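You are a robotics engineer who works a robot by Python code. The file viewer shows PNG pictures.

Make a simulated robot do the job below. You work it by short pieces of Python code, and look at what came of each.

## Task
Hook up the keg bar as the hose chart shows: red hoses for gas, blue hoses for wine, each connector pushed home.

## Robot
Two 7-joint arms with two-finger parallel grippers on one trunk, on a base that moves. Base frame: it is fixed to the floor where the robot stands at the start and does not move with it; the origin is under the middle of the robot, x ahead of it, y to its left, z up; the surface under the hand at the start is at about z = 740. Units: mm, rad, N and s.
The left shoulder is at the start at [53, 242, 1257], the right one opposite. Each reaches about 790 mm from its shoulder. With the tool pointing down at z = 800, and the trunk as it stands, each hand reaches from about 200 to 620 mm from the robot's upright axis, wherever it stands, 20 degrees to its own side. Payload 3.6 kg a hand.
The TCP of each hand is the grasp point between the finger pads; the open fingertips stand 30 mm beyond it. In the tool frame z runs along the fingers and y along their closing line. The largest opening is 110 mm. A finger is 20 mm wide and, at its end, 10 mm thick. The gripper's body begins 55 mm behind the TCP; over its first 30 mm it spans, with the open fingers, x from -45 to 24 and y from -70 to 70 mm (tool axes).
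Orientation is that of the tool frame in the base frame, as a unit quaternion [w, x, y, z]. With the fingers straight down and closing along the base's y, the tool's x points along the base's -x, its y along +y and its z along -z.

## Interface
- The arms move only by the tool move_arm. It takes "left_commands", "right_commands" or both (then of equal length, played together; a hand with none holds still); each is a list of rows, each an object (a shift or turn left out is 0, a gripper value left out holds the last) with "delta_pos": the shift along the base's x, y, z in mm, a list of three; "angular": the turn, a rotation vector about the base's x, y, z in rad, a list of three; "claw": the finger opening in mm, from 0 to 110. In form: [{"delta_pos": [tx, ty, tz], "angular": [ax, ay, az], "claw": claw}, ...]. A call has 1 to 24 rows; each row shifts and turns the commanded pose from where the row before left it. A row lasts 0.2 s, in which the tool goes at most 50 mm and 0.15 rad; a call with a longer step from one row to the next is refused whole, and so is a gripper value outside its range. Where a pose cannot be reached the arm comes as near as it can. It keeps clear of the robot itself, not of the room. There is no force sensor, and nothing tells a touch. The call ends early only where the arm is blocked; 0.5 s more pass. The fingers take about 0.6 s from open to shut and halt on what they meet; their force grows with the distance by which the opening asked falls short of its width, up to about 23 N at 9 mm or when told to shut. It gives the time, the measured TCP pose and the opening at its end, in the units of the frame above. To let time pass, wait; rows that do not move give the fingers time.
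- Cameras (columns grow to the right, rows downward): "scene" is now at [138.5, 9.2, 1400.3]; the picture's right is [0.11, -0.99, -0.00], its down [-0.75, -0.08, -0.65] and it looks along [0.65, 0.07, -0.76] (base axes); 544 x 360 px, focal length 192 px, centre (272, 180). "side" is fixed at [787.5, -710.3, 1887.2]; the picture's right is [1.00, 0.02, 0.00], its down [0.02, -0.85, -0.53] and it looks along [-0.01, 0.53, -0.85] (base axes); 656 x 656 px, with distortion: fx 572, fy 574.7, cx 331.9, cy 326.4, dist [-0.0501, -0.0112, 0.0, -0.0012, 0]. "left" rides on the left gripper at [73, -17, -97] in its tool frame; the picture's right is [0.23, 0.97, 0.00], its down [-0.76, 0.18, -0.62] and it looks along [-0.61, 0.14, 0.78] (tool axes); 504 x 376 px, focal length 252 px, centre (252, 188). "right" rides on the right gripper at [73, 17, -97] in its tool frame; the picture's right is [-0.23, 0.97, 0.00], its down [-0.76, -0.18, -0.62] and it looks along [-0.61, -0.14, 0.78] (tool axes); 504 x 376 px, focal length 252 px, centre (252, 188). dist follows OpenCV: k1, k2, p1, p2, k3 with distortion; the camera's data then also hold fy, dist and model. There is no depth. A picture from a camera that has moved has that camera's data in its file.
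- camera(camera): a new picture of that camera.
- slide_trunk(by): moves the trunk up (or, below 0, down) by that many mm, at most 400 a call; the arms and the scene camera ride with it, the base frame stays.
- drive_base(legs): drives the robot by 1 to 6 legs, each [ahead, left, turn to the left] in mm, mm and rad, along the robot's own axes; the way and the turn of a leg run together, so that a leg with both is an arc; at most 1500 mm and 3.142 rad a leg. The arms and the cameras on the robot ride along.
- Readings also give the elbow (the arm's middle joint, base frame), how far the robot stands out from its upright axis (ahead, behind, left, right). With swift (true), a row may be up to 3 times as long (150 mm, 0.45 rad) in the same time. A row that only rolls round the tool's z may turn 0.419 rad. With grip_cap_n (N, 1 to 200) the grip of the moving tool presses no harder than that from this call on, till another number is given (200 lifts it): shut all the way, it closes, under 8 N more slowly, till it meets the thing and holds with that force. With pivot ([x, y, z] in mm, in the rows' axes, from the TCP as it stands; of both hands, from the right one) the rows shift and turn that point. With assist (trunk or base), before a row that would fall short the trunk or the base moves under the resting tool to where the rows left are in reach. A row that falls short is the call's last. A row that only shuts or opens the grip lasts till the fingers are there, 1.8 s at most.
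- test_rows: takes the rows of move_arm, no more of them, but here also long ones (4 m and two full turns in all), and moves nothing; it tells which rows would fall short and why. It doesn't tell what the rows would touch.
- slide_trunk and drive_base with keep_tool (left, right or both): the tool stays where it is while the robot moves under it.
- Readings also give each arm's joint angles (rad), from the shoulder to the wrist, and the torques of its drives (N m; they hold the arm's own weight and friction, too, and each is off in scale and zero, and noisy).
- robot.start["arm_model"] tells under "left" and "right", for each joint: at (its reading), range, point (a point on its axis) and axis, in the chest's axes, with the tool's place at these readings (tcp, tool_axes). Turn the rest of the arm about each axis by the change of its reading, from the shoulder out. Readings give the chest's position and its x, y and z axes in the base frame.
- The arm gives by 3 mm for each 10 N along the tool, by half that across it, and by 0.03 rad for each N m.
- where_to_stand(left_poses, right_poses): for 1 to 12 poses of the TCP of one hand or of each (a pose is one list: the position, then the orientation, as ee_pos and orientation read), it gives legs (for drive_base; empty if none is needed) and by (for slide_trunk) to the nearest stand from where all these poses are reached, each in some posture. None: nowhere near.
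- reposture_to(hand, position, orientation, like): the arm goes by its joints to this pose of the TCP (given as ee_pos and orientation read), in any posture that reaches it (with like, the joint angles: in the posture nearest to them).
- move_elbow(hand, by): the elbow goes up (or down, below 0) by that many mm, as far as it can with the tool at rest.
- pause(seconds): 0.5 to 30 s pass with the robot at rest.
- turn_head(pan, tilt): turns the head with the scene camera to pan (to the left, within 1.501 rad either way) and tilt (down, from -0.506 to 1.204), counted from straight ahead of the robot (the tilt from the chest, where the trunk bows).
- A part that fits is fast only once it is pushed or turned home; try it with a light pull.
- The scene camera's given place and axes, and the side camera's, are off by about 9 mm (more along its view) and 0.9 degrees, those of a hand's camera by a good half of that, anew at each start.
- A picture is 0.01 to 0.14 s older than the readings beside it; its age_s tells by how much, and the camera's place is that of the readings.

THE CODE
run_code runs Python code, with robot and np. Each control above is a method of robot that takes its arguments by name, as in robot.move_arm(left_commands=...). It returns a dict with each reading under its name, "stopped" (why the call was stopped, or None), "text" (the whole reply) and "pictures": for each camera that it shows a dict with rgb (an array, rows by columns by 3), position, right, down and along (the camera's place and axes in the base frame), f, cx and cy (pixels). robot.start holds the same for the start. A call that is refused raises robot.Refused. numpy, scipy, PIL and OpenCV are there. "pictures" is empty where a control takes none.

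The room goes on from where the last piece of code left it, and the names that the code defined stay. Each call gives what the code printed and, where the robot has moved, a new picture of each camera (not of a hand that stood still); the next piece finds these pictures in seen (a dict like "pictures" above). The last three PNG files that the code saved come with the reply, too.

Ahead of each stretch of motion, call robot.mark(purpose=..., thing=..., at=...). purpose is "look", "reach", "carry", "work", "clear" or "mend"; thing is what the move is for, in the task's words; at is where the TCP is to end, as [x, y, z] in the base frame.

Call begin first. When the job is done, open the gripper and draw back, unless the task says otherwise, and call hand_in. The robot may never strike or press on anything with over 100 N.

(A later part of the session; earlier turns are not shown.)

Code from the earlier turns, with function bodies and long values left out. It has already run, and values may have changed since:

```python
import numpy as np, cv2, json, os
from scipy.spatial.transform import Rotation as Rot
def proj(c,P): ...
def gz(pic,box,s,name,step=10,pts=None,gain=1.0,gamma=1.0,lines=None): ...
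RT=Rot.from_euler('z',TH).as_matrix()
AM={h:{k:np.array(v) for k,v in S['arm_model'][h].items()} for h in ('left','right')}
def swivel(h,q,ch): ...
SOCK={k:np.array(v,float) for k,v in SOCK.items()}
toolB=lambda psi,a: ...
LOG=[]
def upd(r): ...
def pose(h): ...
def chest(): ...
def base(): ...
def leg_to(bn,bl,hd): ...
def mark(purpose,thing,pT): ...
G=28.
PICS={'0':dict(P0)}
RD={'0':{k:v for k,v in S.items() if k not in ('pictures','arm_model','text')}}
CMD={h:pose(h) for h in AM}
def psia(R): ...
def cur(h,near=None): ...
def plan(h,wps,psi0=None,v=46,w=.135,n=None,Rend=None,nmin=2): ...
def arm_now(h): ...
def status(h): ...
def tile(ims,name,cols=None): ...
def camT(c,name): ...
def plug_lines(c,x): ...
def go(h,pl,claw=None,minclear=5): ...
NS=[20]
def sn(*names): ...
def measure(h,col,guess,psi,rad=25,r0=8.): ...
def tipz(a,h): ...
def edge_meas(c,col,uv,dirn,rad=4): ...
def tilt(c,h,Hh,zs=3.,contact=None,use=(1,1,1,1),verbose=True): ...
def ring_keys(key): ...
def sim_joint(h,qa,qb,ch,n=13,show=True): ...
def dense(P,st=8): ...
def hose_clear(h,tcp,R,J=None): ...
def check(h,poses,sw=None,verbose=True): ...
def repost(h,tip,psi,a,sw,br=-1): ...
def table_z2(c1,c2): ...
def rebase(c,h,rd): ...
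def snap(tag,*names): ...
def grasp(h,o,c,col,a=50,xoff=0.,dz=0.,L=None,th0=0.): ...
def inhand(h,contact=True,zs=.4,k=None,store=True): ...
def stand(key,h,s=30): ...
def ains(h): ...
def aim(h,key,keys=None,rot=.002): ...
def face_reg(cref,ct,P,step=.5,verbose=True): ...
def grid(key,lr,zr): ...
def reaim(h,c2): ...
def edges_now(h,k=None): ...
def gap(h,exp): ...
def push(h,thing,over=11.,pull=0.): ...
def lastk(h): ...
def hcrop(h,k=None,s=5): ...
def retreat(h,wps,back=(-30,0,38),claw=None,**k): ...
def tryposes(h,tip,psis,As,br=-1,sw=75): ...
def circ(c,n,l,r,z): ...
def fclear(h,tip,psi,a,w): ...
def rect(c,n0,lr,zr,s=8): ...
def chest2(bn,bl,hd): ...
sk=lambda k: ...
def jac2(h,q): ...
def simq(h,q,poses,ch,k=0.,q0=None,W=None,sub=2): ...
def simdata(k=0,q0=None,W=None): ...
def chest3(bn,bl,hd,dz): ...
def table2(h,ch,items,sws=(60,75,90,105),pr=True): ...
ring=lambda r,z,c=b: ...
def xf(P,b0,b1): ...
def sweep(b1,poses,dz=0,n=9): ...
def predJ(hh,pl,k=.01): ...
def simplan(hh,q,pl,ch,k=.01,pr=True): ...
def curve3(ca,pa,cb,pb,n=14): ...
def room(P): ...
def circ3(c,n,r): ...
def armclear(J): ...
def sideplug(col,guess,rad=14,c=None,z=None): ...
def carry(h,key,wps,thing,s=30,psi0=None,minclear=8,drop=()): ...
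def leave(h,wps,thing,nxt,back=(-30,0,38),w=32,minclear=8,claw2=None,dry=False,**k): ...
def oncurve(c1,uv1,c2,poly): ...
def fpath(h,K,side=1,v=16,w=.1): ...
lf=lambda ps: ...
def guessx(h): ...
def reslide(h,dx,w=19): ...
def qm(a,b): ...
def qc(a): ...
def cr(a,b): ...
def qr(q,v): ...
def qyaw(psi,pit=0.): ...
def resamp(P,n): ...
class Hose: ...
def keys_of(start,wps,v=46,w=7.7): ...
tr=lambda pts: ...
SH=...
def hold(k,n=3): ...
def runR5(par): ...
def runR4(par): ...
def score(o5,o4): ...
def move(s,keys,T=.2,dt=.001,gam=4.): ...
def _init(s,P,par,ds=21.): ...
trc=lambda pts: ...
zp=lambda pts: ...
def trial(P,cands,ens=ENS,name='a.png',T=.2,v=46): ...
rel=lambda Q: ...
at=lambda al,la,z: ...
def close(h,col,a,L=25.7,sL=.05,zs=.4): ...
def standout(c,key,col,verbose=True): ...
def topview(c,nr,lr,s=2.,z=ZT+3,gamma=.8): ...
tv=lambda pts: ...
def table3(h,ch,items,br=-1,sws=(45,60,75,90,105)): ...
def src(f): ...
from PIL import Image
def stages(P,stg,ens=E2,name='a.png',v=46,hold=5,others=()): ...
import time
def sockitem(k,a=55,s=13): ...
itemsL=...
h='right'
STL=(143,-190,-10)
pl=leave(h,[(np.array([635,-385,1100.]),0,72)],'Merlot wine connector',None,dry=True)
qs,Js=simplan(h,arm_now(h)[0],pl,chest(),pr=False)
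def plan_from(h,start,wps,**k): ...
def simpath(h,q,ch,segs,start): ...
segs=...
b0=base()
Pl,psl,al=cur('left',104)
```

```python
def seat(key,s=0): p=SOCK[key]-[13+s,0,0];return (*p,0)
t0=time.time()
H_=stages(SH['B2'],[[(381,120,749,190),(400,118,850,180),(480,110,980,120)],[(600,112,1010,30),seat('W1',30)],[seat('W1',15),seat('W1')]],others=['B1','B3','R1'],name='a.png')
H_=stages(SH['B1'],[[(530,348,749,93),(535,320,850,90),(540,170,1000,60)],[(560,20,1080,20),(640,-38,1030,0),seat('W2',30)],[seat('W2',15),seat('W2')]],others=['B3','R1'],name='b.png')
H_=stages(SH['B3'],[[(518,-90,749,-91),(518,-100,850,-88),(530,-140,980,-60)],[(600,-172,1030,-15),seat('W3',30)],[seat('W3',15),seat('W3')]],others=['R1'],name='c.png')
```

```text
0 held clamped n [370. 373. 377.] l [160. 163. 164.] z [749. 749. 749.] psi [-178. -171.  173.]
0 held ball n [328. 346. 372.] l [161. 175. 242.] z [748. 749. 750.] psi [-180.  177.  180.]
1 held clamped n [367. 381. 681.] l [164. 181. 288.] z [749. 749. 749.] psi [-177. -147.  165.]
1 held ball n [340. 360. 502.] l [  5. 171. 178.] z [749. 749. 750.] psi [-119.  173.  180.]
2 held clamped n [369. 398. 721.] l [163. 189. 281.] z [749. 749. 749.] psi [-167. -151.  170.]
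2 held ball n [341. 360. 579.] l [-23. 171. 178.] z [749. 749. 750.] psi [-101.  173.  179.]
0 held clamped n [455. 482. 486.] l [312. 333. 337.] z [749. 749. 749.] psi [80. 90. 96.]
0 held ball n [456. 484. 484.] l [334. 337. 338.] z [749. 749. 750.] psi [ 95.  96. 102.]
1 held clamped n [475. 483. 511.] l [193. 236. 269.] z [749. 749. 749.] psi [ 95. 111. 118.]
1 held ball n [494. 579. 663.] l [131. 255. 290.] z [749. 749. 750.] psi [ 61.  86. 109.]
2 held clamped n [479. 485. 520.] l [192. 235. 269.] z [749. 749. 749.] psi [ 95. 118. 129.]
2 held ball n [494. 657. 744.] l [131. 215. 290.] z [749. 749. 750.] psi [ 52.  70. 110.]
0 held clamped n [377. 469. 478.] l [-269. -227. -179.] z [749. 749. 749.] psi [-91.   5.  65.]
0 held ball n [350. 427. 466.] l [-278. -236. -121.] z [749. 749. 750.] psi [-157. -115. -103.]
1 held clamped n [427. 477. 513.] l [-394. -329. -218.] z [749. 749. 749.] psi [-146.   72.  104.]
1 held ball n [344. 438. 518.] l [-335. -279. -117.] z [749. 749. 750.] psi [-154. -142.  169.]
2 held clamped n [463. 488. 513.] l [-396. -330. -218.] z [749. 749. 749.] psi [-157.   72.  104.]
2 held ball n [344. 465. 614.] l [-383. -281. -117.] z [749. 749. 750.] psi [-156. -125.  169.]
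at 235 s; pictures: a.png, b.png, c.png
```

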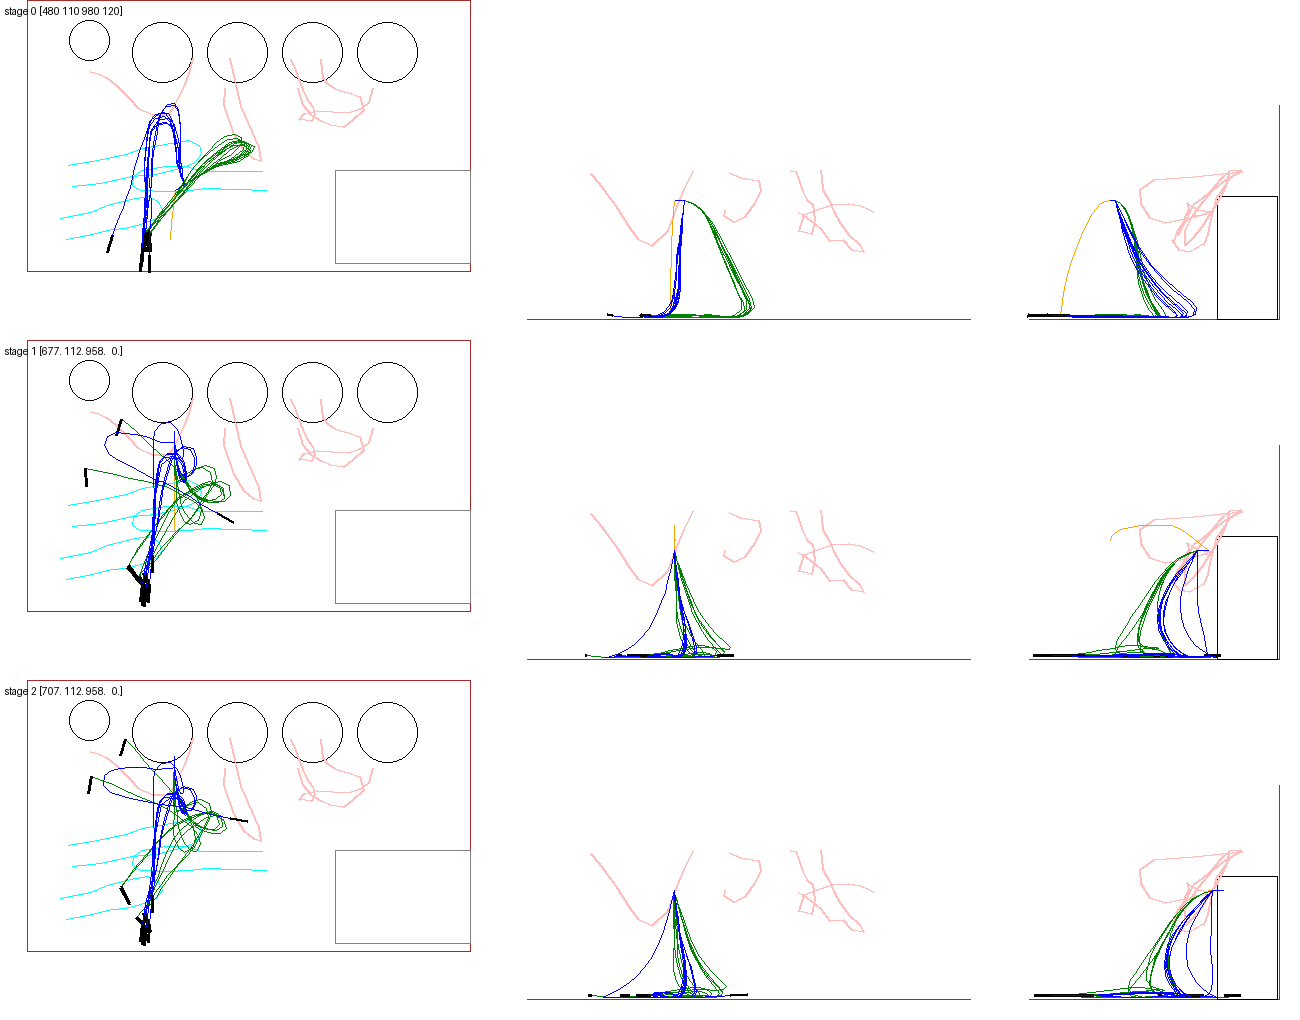

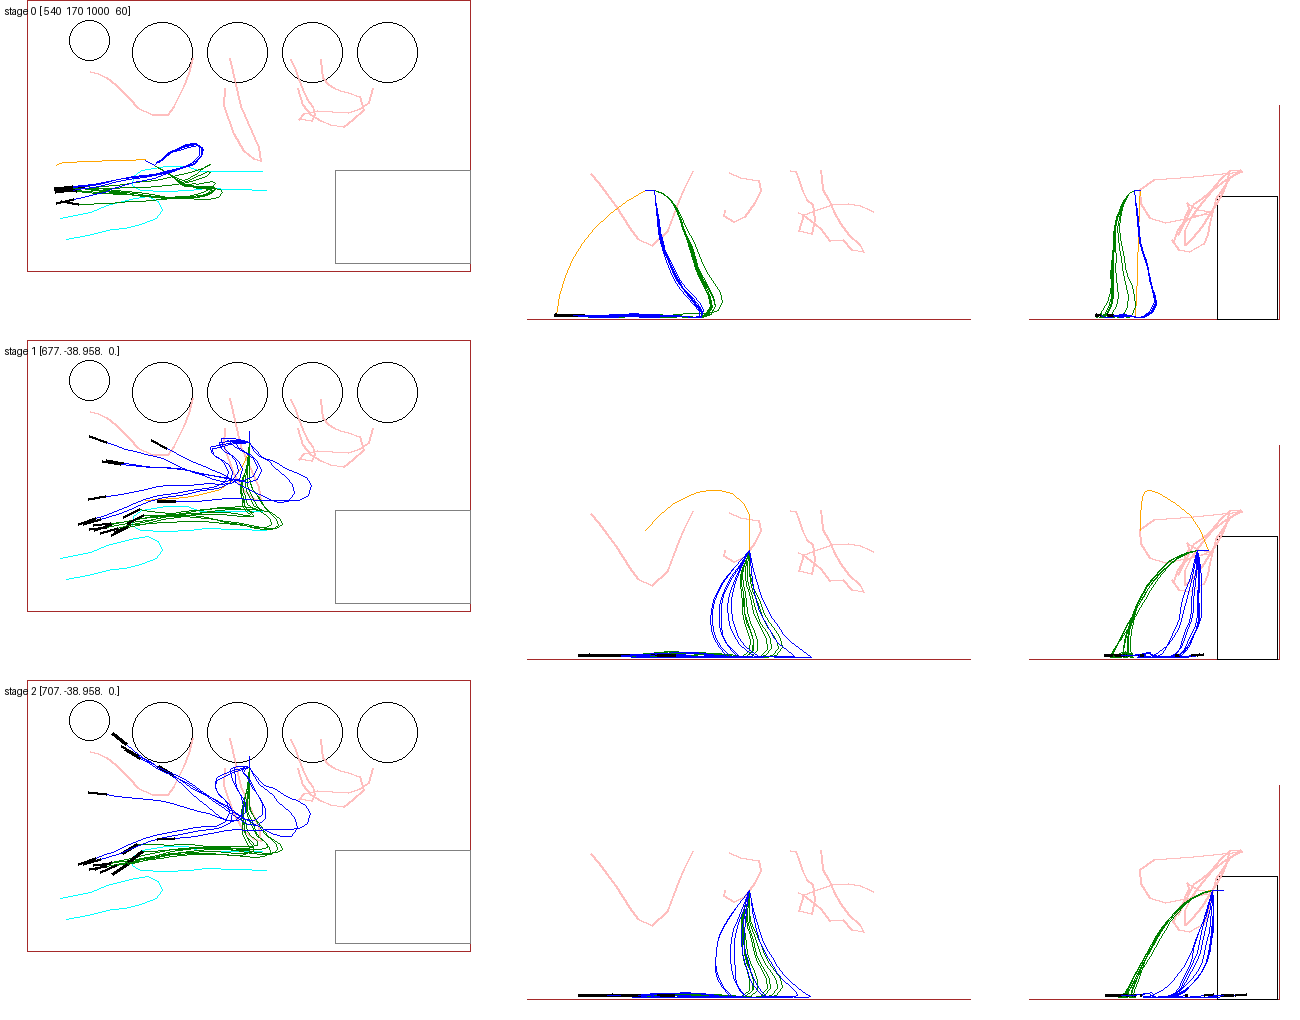

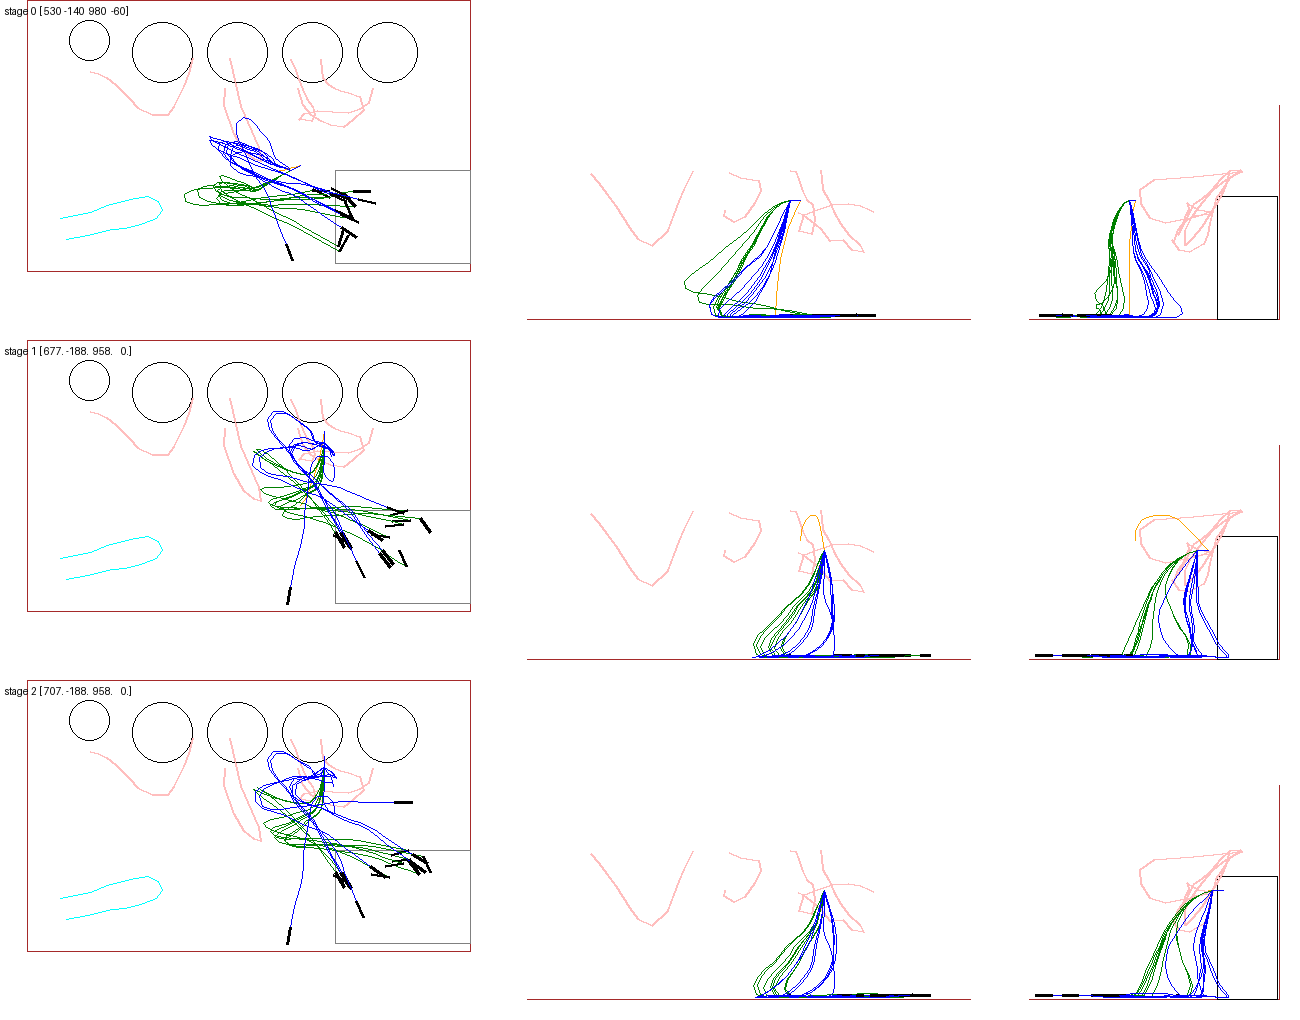

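```python
prev={'left':50,'right':50}
for r in LOG:
    for hh in prev:
        if hh+'_gripper_width' not in r: continue
        w=r[hh+'_gripper_width']
        if w<17 and prev[hh]>=17:
            p=RT.T@np.array(r[hh+'_ee_pos']);q=r[hh+'_orientation'];R=RT.T@Rot.from_quat([q[1],q[2],q[3],q[0]]).as_matrix()
            print(r['time'],hh,(p+G*R[:,2]).round(),np.round(psia(R)),w)
        prev[hh]=w
k0=[k for k in PICS if 'side' in PICS[k]][:3];print(k0)
im=topview(PICS[k0[0]]['side'],(300,970),(-860,420),s=1.2);tile([im],'a.png')
```

```text
11.7 left [628. 292. 749.] [79. 50.] 14.7
47.8 left [574. 273. 754.] [75. 50.] 14.7
73.9 right [638.  41. 750.] [-71.  50.] 14.6
100.6 left [641. 243. 748.] [80. 57.] 14.5
103.8 left [640. 232. 748.] [80. 57.] 14.4
126.6 right [ 708. -469.  748.] [-180.   57.] 14.7
145.3 right [ 582. -341.  748.] [-102.   57.] 14.3
161.3 right [ 614. -579.  749.] [175.  57.] 14.8
188.9 right [ 654. -396.  751.] [-22.  60.] 8.3
201.6 right [ 715. -452.  750.] [-38.  57.] 14.8
204.5 right [ 696. -434.  749.] [-38.  57.] 14.9
208.6 right [ 679. -381.  749.] [ 4. 57.] 14.8
227.3 right [ 736. -495.  749.] [94. 57.] 14.7
['0', '1', '3']
at 235 s; pictures: a.png
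```

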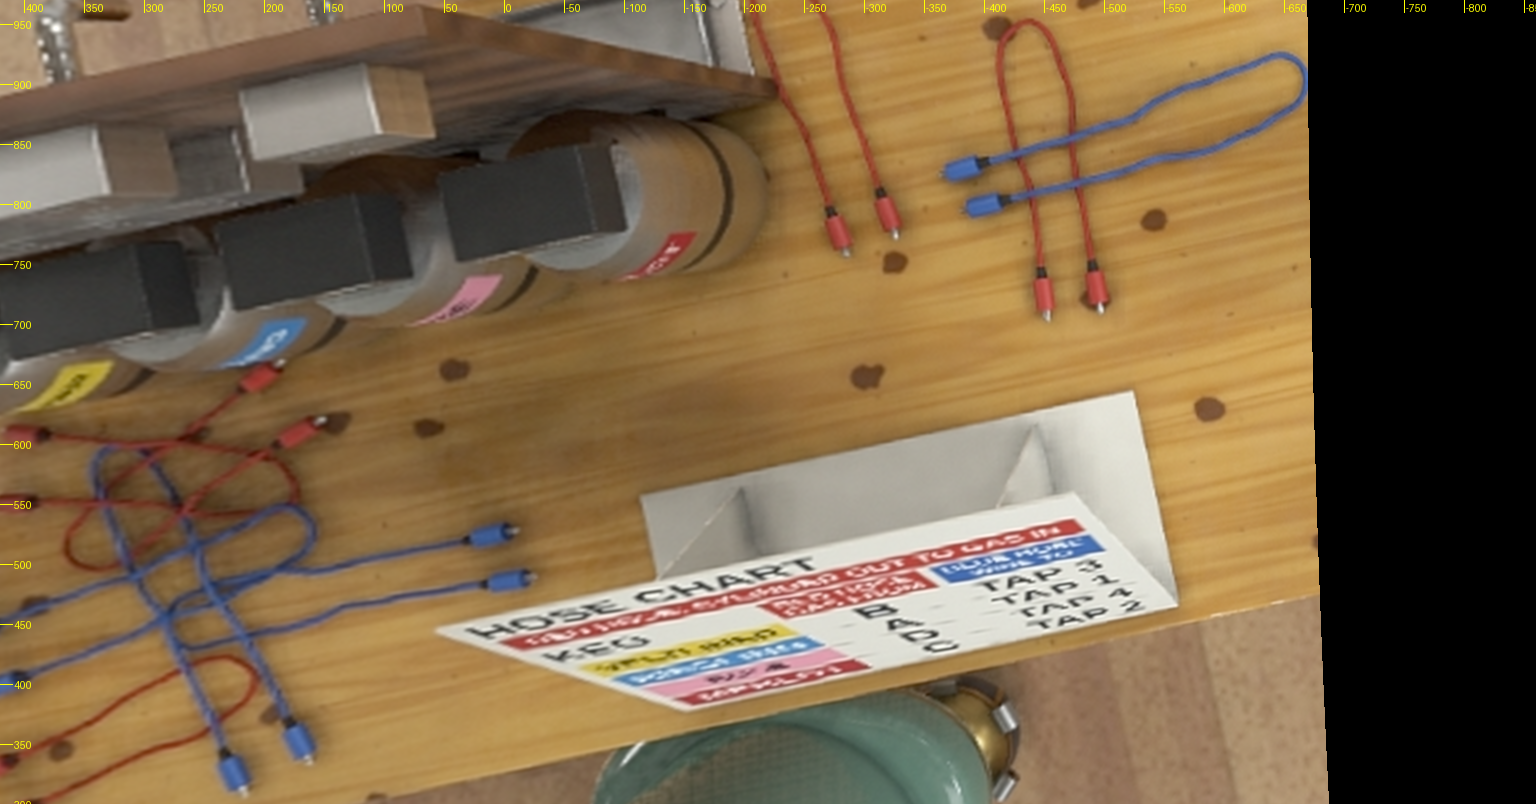

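```python
ST2=(143,-160,14)
pl=leave(h,[(np.array([640,-375,1095.]),0,72)],'Merlot wine connector',None,dry=True)
qs,Js=simplan(h,arm_now(h)[0],pl,chest(),pr=False)
sweep(ST2,{'right':(pl[-1][0],pl[-1][1],Js[-1]),'left':(*CMD['left'],arm_now('left')[1])})
print(leg_to(*ST2))
```

```text
right 6 rows; clear ((33, 'grip-plugW4'), 0) hose ((72, 'grip-C'), 2) | every row is in reach
sim sw [92 93 93 94 96 96] margin 0.11 row 3 joint 4 arm (114, 'chart') all (33, 'grip-plugW4') hose (39, 'grip-C')
[ 141. -392.   42.]  | [ 640. -375. 1095.] (122, 'cam-tap4') (147, 'grip-C') | [ 189.  147. 1100.] (380, 'grip-chart') (346, 'grip-A')
[ 135. -364.   39.]  | [ 634. -377. 1095.] (128, 'cam-tap4') (149, 'grip-C') | [ 217.  171. 1100.] (382, 'grip-chart') (337, 'grip-A')
[ 131. -335.   35.]  | [ 628. -379. 1095.] (134, 'cam-tap4') (150, 'grip-C') | [ 245.  194. 1100.] (382, 'grip-table') (330, 'grip-A')
[ 128. -305.   32.]  | [ 622. -380. 1095.] (140, 'cam-tap4') (152, 'grip-C') | [ 275.  215. 1100.] (380, 'grip-table') (323, 'grip-A')
[ 128. -276.   28.]  | [ 616. -381. 1095.] (147, 'cam-tap4') (153, 'grip-C') | [ 306.  235. 1100.] (380, 'grip-table') (318, 'grip-A')
[ 129. -247.   25.]  | [ 609. -382. 1095.] (150, 'grip-chart') (155, 'grip-C') | [ 339.  252. 1100.] (353, 'grip-plugOUT') (313, 'grip-A')
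[ 132. -218.   21.]  | [ 603. -382. 1095.] (146, 'grip-chart') (156, 'grip-C') | [ 372.  267. 1100.] (324, 'grip-plugOUT') (308, 'grip-A')
[ 136. -189.   18.]  | [ 597. -382. 1095.] (142, 'grip-chart') (157, 'grip-C') | [ 406.  280. 1100.] (294, 'grip-plugOUT') (287, 'grip-IN')
[ 143. -160.   14.]  | [ 590. -381. 1095.] (138, 'grip-chart') (158, 'grip-C') | [ 441.  292. 1100.] (262, 'grip-plugOUT') (255, 'grip-IN')
[112.36852760893888, 206.049520288752, -0.4945211860101832]
at 235 s; pictures: scene, side
```

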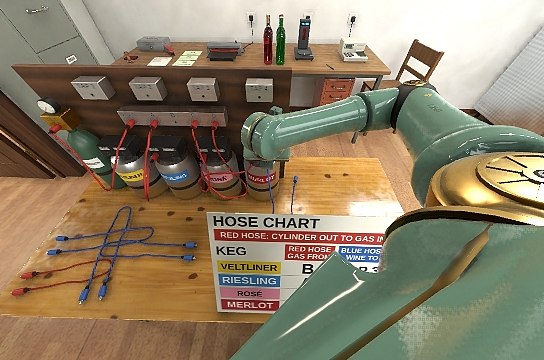

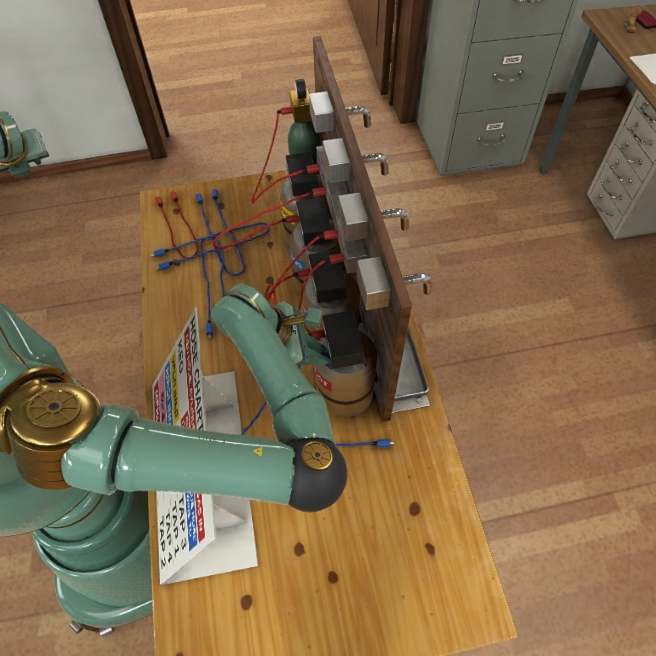

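```python
leave(h,[(np.array([640,-375,1095.]),0,72)],'blue hose connector in the Merlot WINE socket',None)
```

```text
right 6 rows; clear ((33, 'grip-plugW4'), 0) hose ((72, 'grip-C'), 2) | every row is in reach
sim sw [92 93 93 94 96 96] margin 0.11 row 3 joint 4 arm (114, 'chart') all (33, 'grip-plugW4') hose (39, 'grip-C')
right tip [ 639.78 -373.   1095.79] psi,a [ 0.2 71.9] lag [-0.29  2.07  0.77] [-0.22 -0.14  0.19] w 31.5 sw 96 q [ 1.75  1.2  -1.36  2.35  2.34 -2.33 -0.45] [(122, 'cam-tap4'), (140, 'grip-tap4')]
(175, 'chart')
at 237 s; pictures: scene, right, side
```

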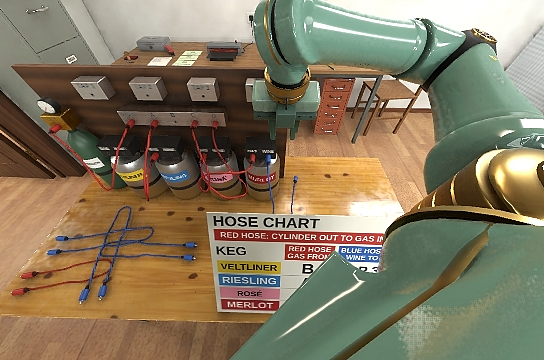

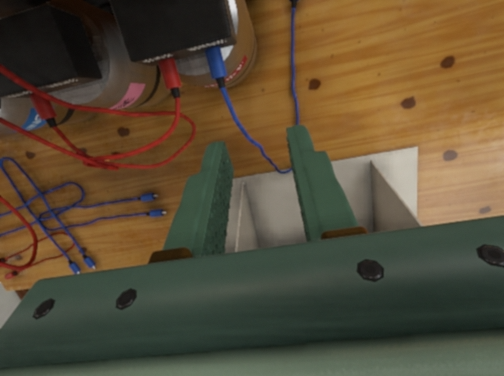

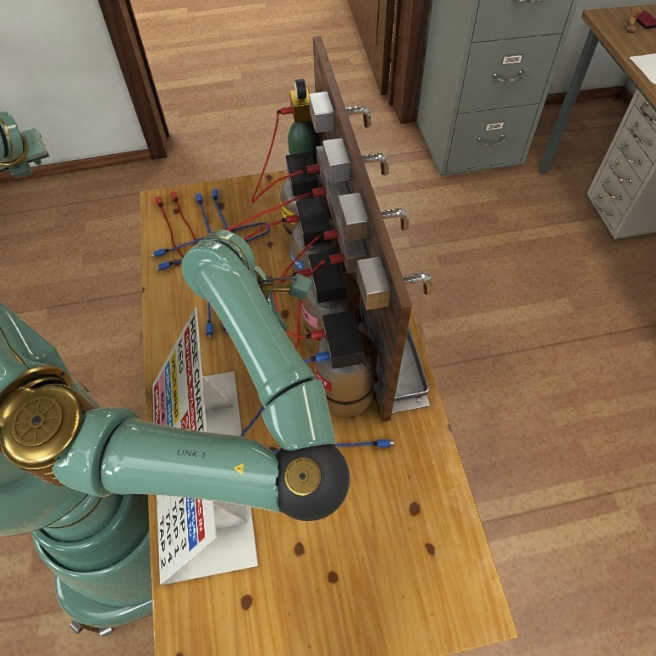

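```python
R_=toolB(190,57);mark('reach','blue hose connector on top of the pile',np.array([381,120,750.])-G*R_[:,2])
r=upd(robot.drive_base(legs=[leg_to(*ST2)]))
r=upd(robot.turn_head(pan=-0.12,tilt=0.86))
print(base())
for hh in('left','right'): CMD[hh]=pose(hh);status(hh)
p=sn('scene','side','left')
Image.fromarray(p['scene']['rgb']).resize((1632,1080),Image.LANCZOS).save('a.png')
```

```text
[ 145.26 -162.55   13.63]
left tip [ 443.97  290.71 1100.66] psi,a [75.9 50. ] lag [0. 0. 0.] [0. 0. 0.] w 32.0 sw 70 q [ 2.45  1.01 -2.29  2.39  2.06 -2.18 -0.06] [(260, 'grip-plugOUT'), (314, 'wrist-reg')]
right tip [ 593.53 -381.32 1095.99] psi,a [-28.3  71.9] lag [0. 0. 0.] [0. 0. 0.] w 31.5 sw 96 q [ 1.75  1.2  -1.36  2.35  2.34 -2.34 -0.44] [(140, 'grip-chart'), (174, 'cam-tap4')]
at 240 s; pictures: scene, right, left, side, a.png
```

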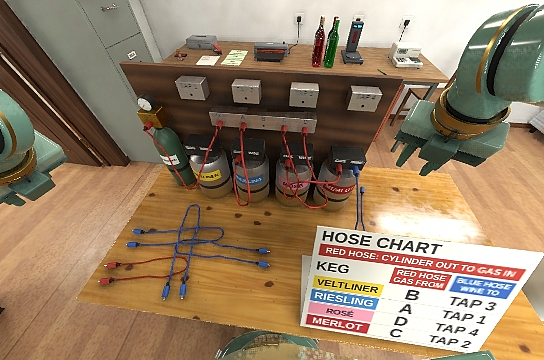

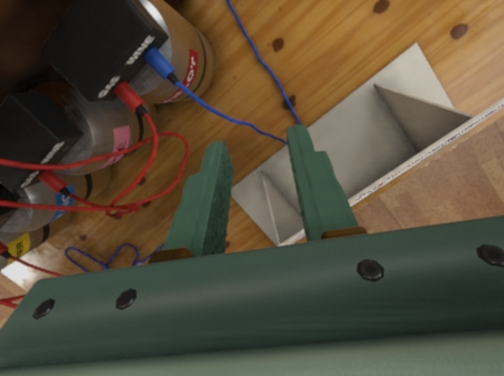

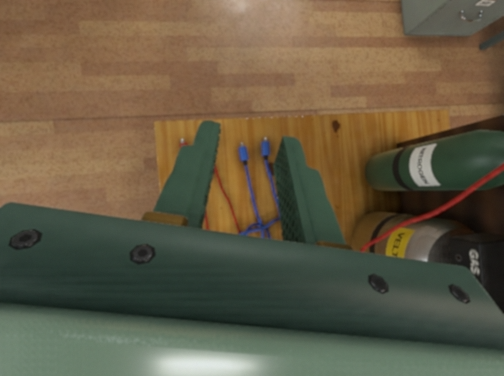

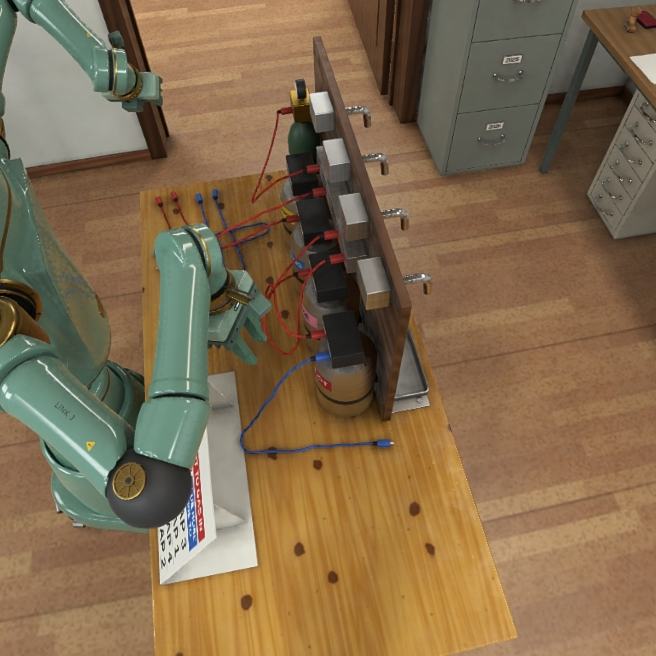

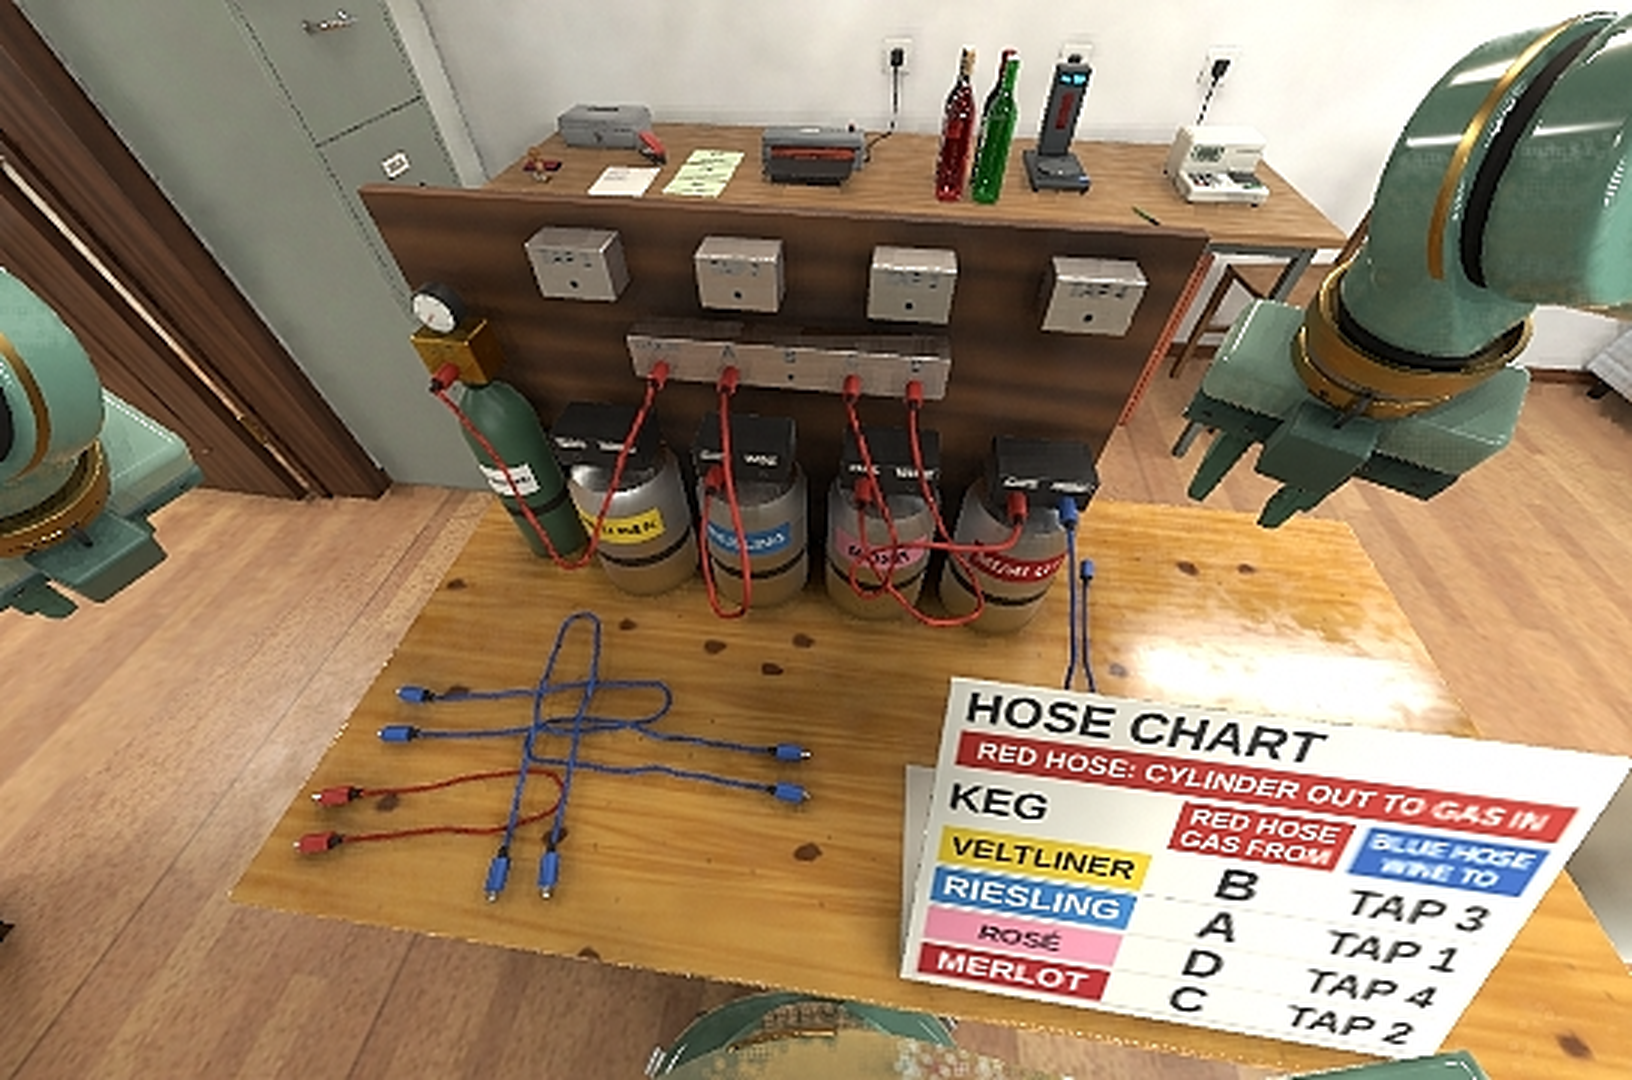

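```python
cands=[]
for k,pp in PICS.items():
    for nm in ('left','right'):
        if nm in pp:
            try: c=camT(pp[nm],nm)
            except Exception as e: continue
            P=np.array([[520,140,745.]]);d=(P[0]-c['position']);
            if d@c['along']<=0: continue
            uv=proj(c,P)[0]
            if 20<uv[0]<484 and 10<uv[1]<230: cands.append((round(np.linalg.norm(d)),k,nm,uv.round()))
cands.sort(key=lambda x:x[0]);print(cands[:14])
ims=[topview(camT(PICS[k][nm],nm),(440,610),(30,240),s=3.,gamma=.7) for _,k,nm,_ in cands[:8]]
tile(ims[:4],'a.png',cols=2);tile(ims[4:],'b.png',cols=2)
```

```text
[(656, '0', 'left', array([298.,  65.]))]
Traceback (most recent call last):
  File "code175", line 14, in <module>
    tile(ims[:4],'a.png',cols=2);tile(ims[4:],'b.png',cols=2)
                                 ~~~~^^^^^^^^^^^^^^^^^^^^^^^^
  File "code17", line 3, in tile
    cols=cols or len(ims);w=max(i.width for i in ims);hh=max(i.height for i in ims)
                            ~~~^^^^^^^^^^^^^^^^^^^^^^
ValueError: max() iterable argument is empty
at 240 s; pictures: a.png
```

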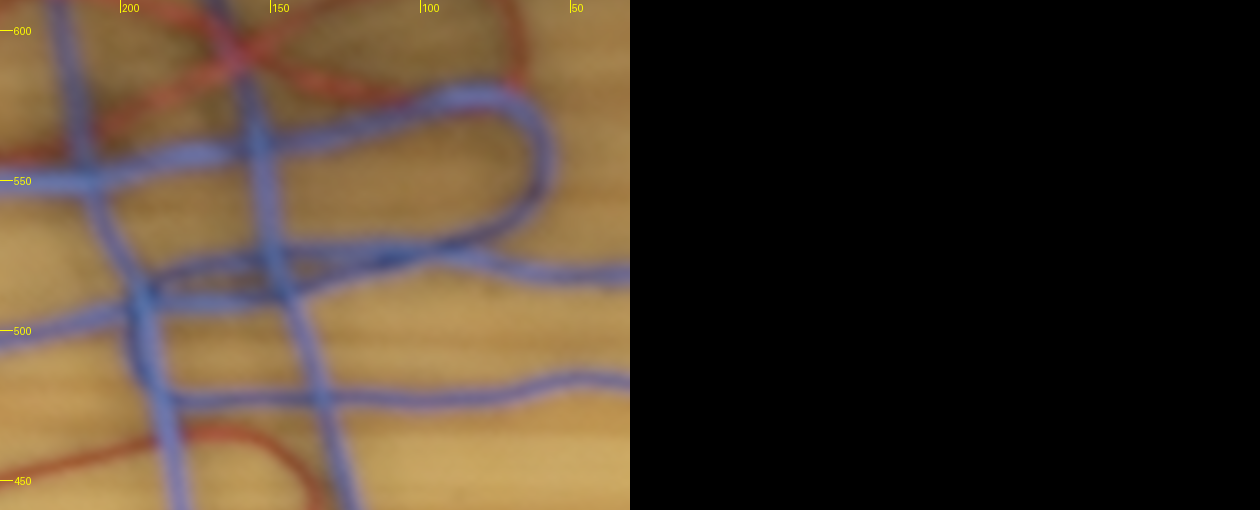

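```python
old=RD[str(NS[0]-1)]['cmd'];print(old['left'][0]+G*old['left'][1][:,2],psia(old['left'][1]))
for hh,(z_,a_) in {'left':((old['left'][0]+G*old['left'][1][:,2])[2],psia(old['left'][1])[1]),'right':(1095.,72.)}.items():
    P,psi,a=cur(hh);R_=toolB(psi,a_);P[2]=z_;CMD[hh]=(P-G*R_[:,2],R_);status(hh)
h='left'
segs=[('pre',[((400,150,880),175,57),((381,120,790),190,57)]),('g',[((381,120,750),190,57)]),
 ('lift',[((400,120,850),185,57),((470,130,1000),145,55),((545,150,1150),75,48),((600,130,1320),15,42)]),
 ('lay',[((500,110,1320),0,42),((480,-20,1130),-20,50),((560,-150,1060),-10,55),((677,-176,985),0,55)]),
 ('W3',[((707,-188,958),0,55)])]
q=simpath(h,arm_now(h)[0],chest(),segs,cur(h,76))
c=camT(PICS[str(NS[0])]['scene'],'scene');tile([topview(c,(300,720),(-250,420),s=1.8)],'a.png')
```

```text
[ 189.45  146.68 1100.32] (np.float64(104.13109124581203), np.float64(50.105618792109944))
left tip [ 443.97  290.71 1100.66] psi,a [75.9 50. ] lag [-0.06 -0.04  0.3 ] [ 0.1  -0.15  0.  ] w 32.0 sw 70 q [ 2.45  1.01 -2.29  2.39  2.06 -2.18 -0.06] [(260, 'grip-plugOUT'), (314, 'wrist-reg')]
right tip [ 593.53 -381.32 1095.99] psi,a [-28.3  71.9] lag [-0.04  0.07  0.97] [-0.15 -0.08  0.  ] w 31.5 sw 96 q [ 1.75  1.2  -1.36  2.35  2.34 -2.34 -0.44] [(140, 'grip-chart'), (174, 'cam-tap4')]
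  pre   rows 17 margin  0.11 (row 11 j3) sw  52 arm (147, 'keg1') hose (100, 'wrist-IN')
  g     rows  3 margin  0.15 (row 0 j3) sw  53 arm (139, 'table') hose (91, 'wrist-IN')
  lift  rows 27 margin  0.15 (row 9 j5) sw 106 arm (142, 'keg1') hose (91, 'wrist-IN')
  lay   rows 17 margin -0.08 (row 7 j4) sw 112 arm (121, 'chart') hose (-2, 'grip-C')
  W3    rows  3 margin  0.20 (row 2 j2) sw 113 arm (110, 'chart') hose (-10, 'grip-D')
at 240 s; pictures: a.png
```

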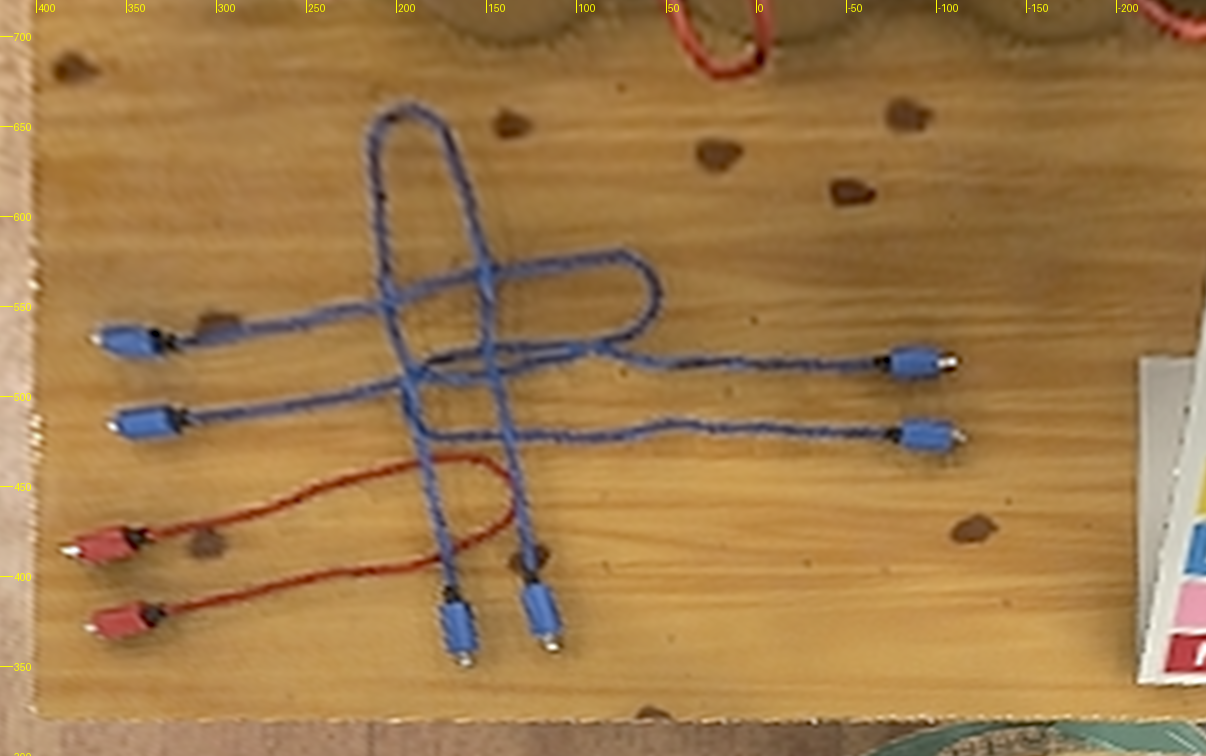

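```python
pl=plan(h,[(np.array([400,150,880.]),175,57),(np.array([383,120,790.]),190,57)],psi0=76)
go(h,pl)
o,c=measure(h,'B',[381,120],190,r0=7.5)
gz(c,(150,20,380,260),4,'a.png',step=20,lines=plug_lines(c,o['x']))
```

```text
left 17 rows; clear ((74, 'grip-table'), 16) hose ((99, 'wrist-IN'), 16) | every row is in reach
left tip [384.13 119.38 789.79] psi,a [-170.2   56.7] lag [ 1.28 -0.82 -0.28] [ 0.36  0.35 -0.21] w 32.0 sw 64 q [ 1.51  0.62 -2.21  1.7   2.25 -1.41  1.27] [(73, 'grip-table'), (140, 'wrist-table')]
found P [380.95 118.75 749.7 ] psi 195.7 pit 0.0 r 7.99 L 26.69 n [13, 13, 11, 11] rms 0.39
at 244 s; pictures: scene, left, side, a.png
```

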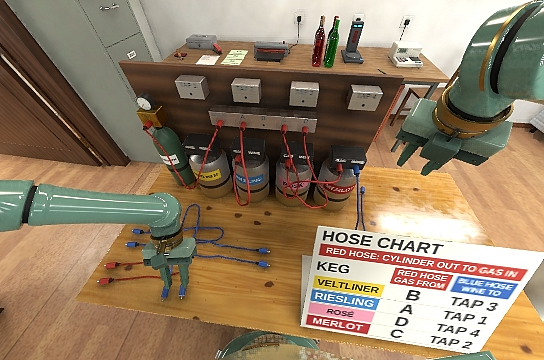

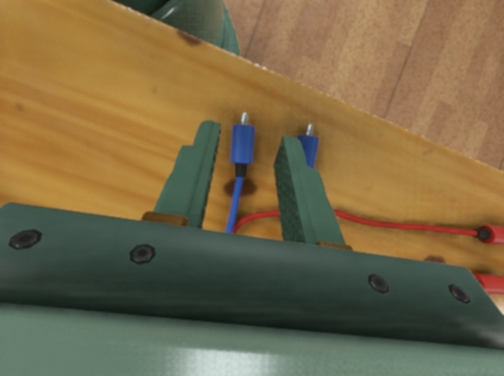

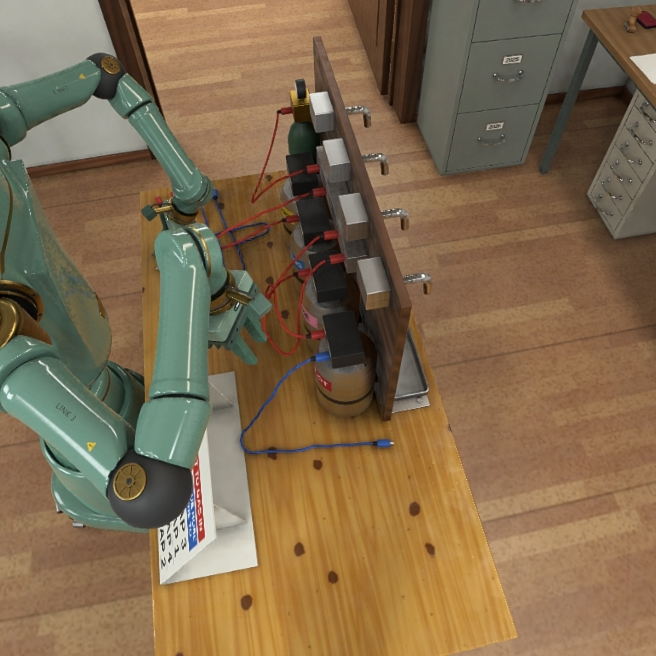

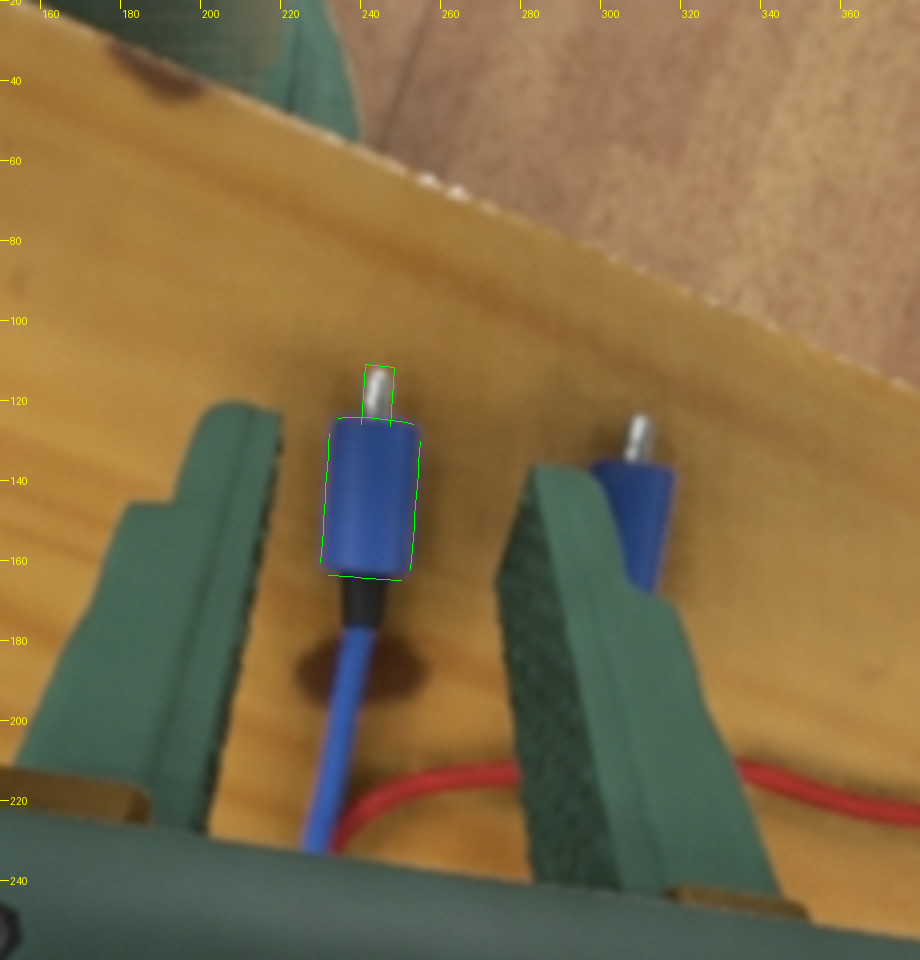

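```python
Hh=grasp(h,o,c,'B',a=57,L=25.7)
tile(inhand(h,contact=True,zs=.4),'a.png');print({k:v for k,v in Hh.items() if np.isscalar(v)})
```

```text
left tip [378.83 119.8  747.33] psi,a [-164.3   57. ] lag [-0.59  0.35 -1.05] [ 0.37  0.15 -0.08] w 14.4 sw 63 q [ 1.4   0.61 -2.2   1.6   2.2  -1.31  1.25] [(31, 'grip-table'), (98, 'wrist-table')]
tilt fit x -0.19 z 0.44 pitch -0.8 L 25.72  pin z 0.18 res [-0.8 -0.3 -0.1  1.2  1.   0.4 -0. ]
{'col': 'B', 'r': 7.375, 'L': np.float64(25.720174103348754), 'a': 57, 'x': np.float64(-0.19046022149893618), 'th': np.float64(-0.013955727791879423), 'sL': 0.05, 'z': np.float64(0.4391305135554414), 'pic': '124', 'z0': np.float64(-0.18876650293784714)}
at 246 s; pictures: scene, left, side, a.png
```

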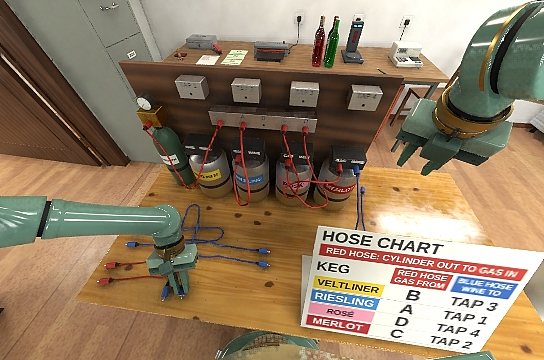

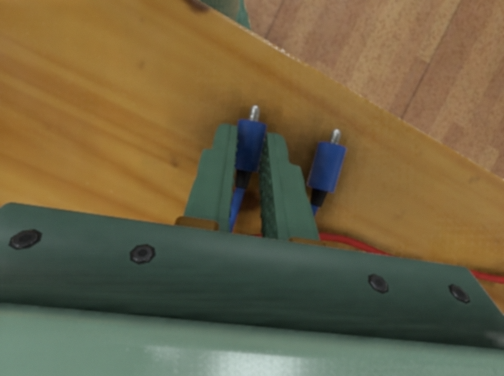

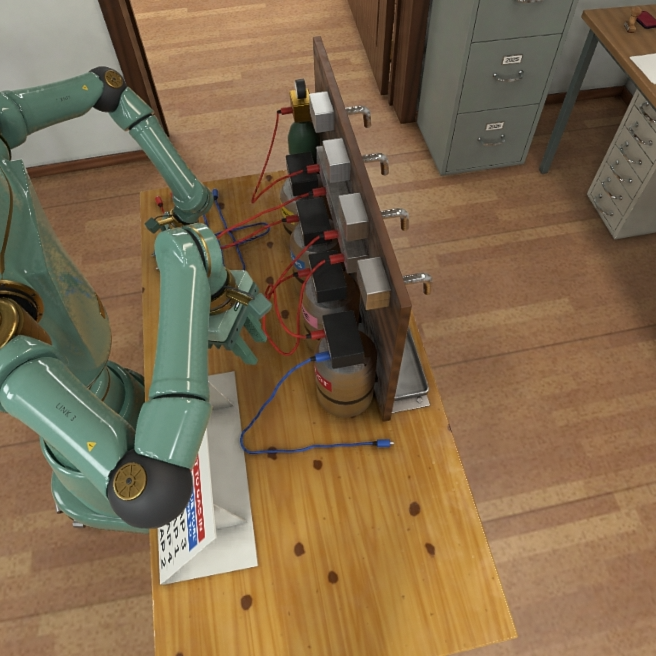

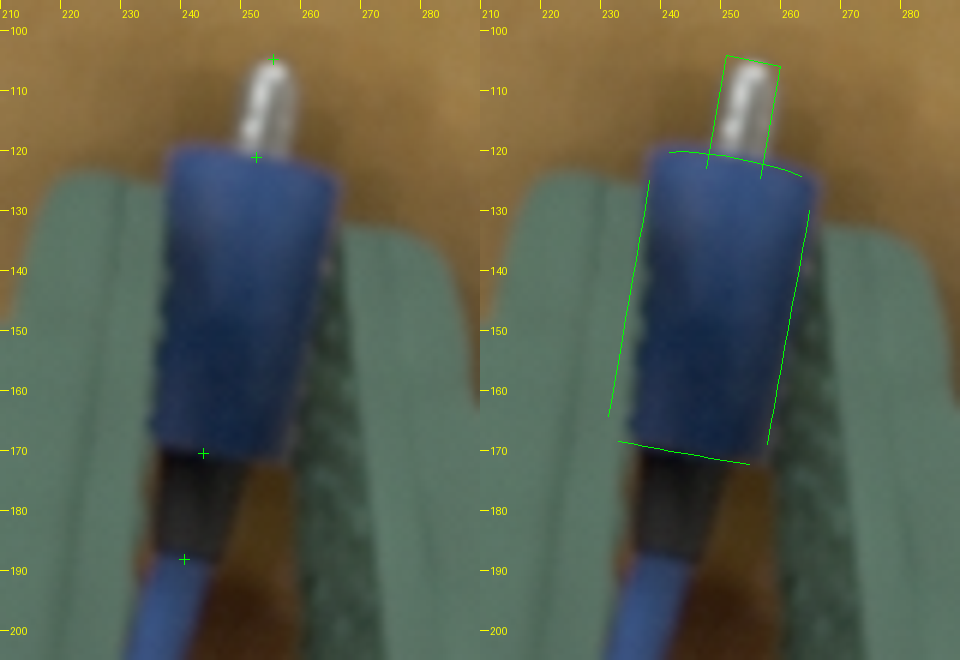

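```python
pl=plan(h,[(np.array([392,120,830.]),192,57),(np.array([480,125,1000.]),155,56)],psi0=195)
mark('carry','blue hose to the Rosé WINE socket',stand('W3',h)-G*toolB(0,56)[:,2])
simplan(h,arm_now(h)[0],pl,chest());go(h,pl)
def look2(name='a.png'):
    p=sn('scene','side');a=Image.fromarray(p['scene']['rgb'][70:330,60:360]).resize((900,780),Image.LANCZOS);b=Image.fromarray(p['side']['rgb'][100:430,110:380]).resize((638,780),Image.LANCZOS)
    o=Image.new('RGB',(1538,780));o.paste(a,(0,0));o.paste(b,(900,0));o.save(name);return p
p=look2()
```

```text
sim sw [64 65 66 66 66 65 64 64 63] margin 0.11 row 8 joint 5 arm (141, 'tap1') all (51, 'grip-table') hose (103, 'wrist-IN')
left 9 rows; clear ((51, 'grip-table'), 0) hose ((114, 'grip-A'), 6) | every row is in reach
left tip [ 481.24  124.85 1000.14] psi,a [154.9  55.8] lag [ 1.26 -0.29  0.09] [ 0.26  0.09 -0.13] w 14.3 sw 62 q [ 1.97  0.43 -2.13  1.67  2.76 -2.07  1.09] [(147, 'wrist-tap1'), (148, 'fore-tap1')]
at 248 s; pictures: scene, left, side, a.png
```

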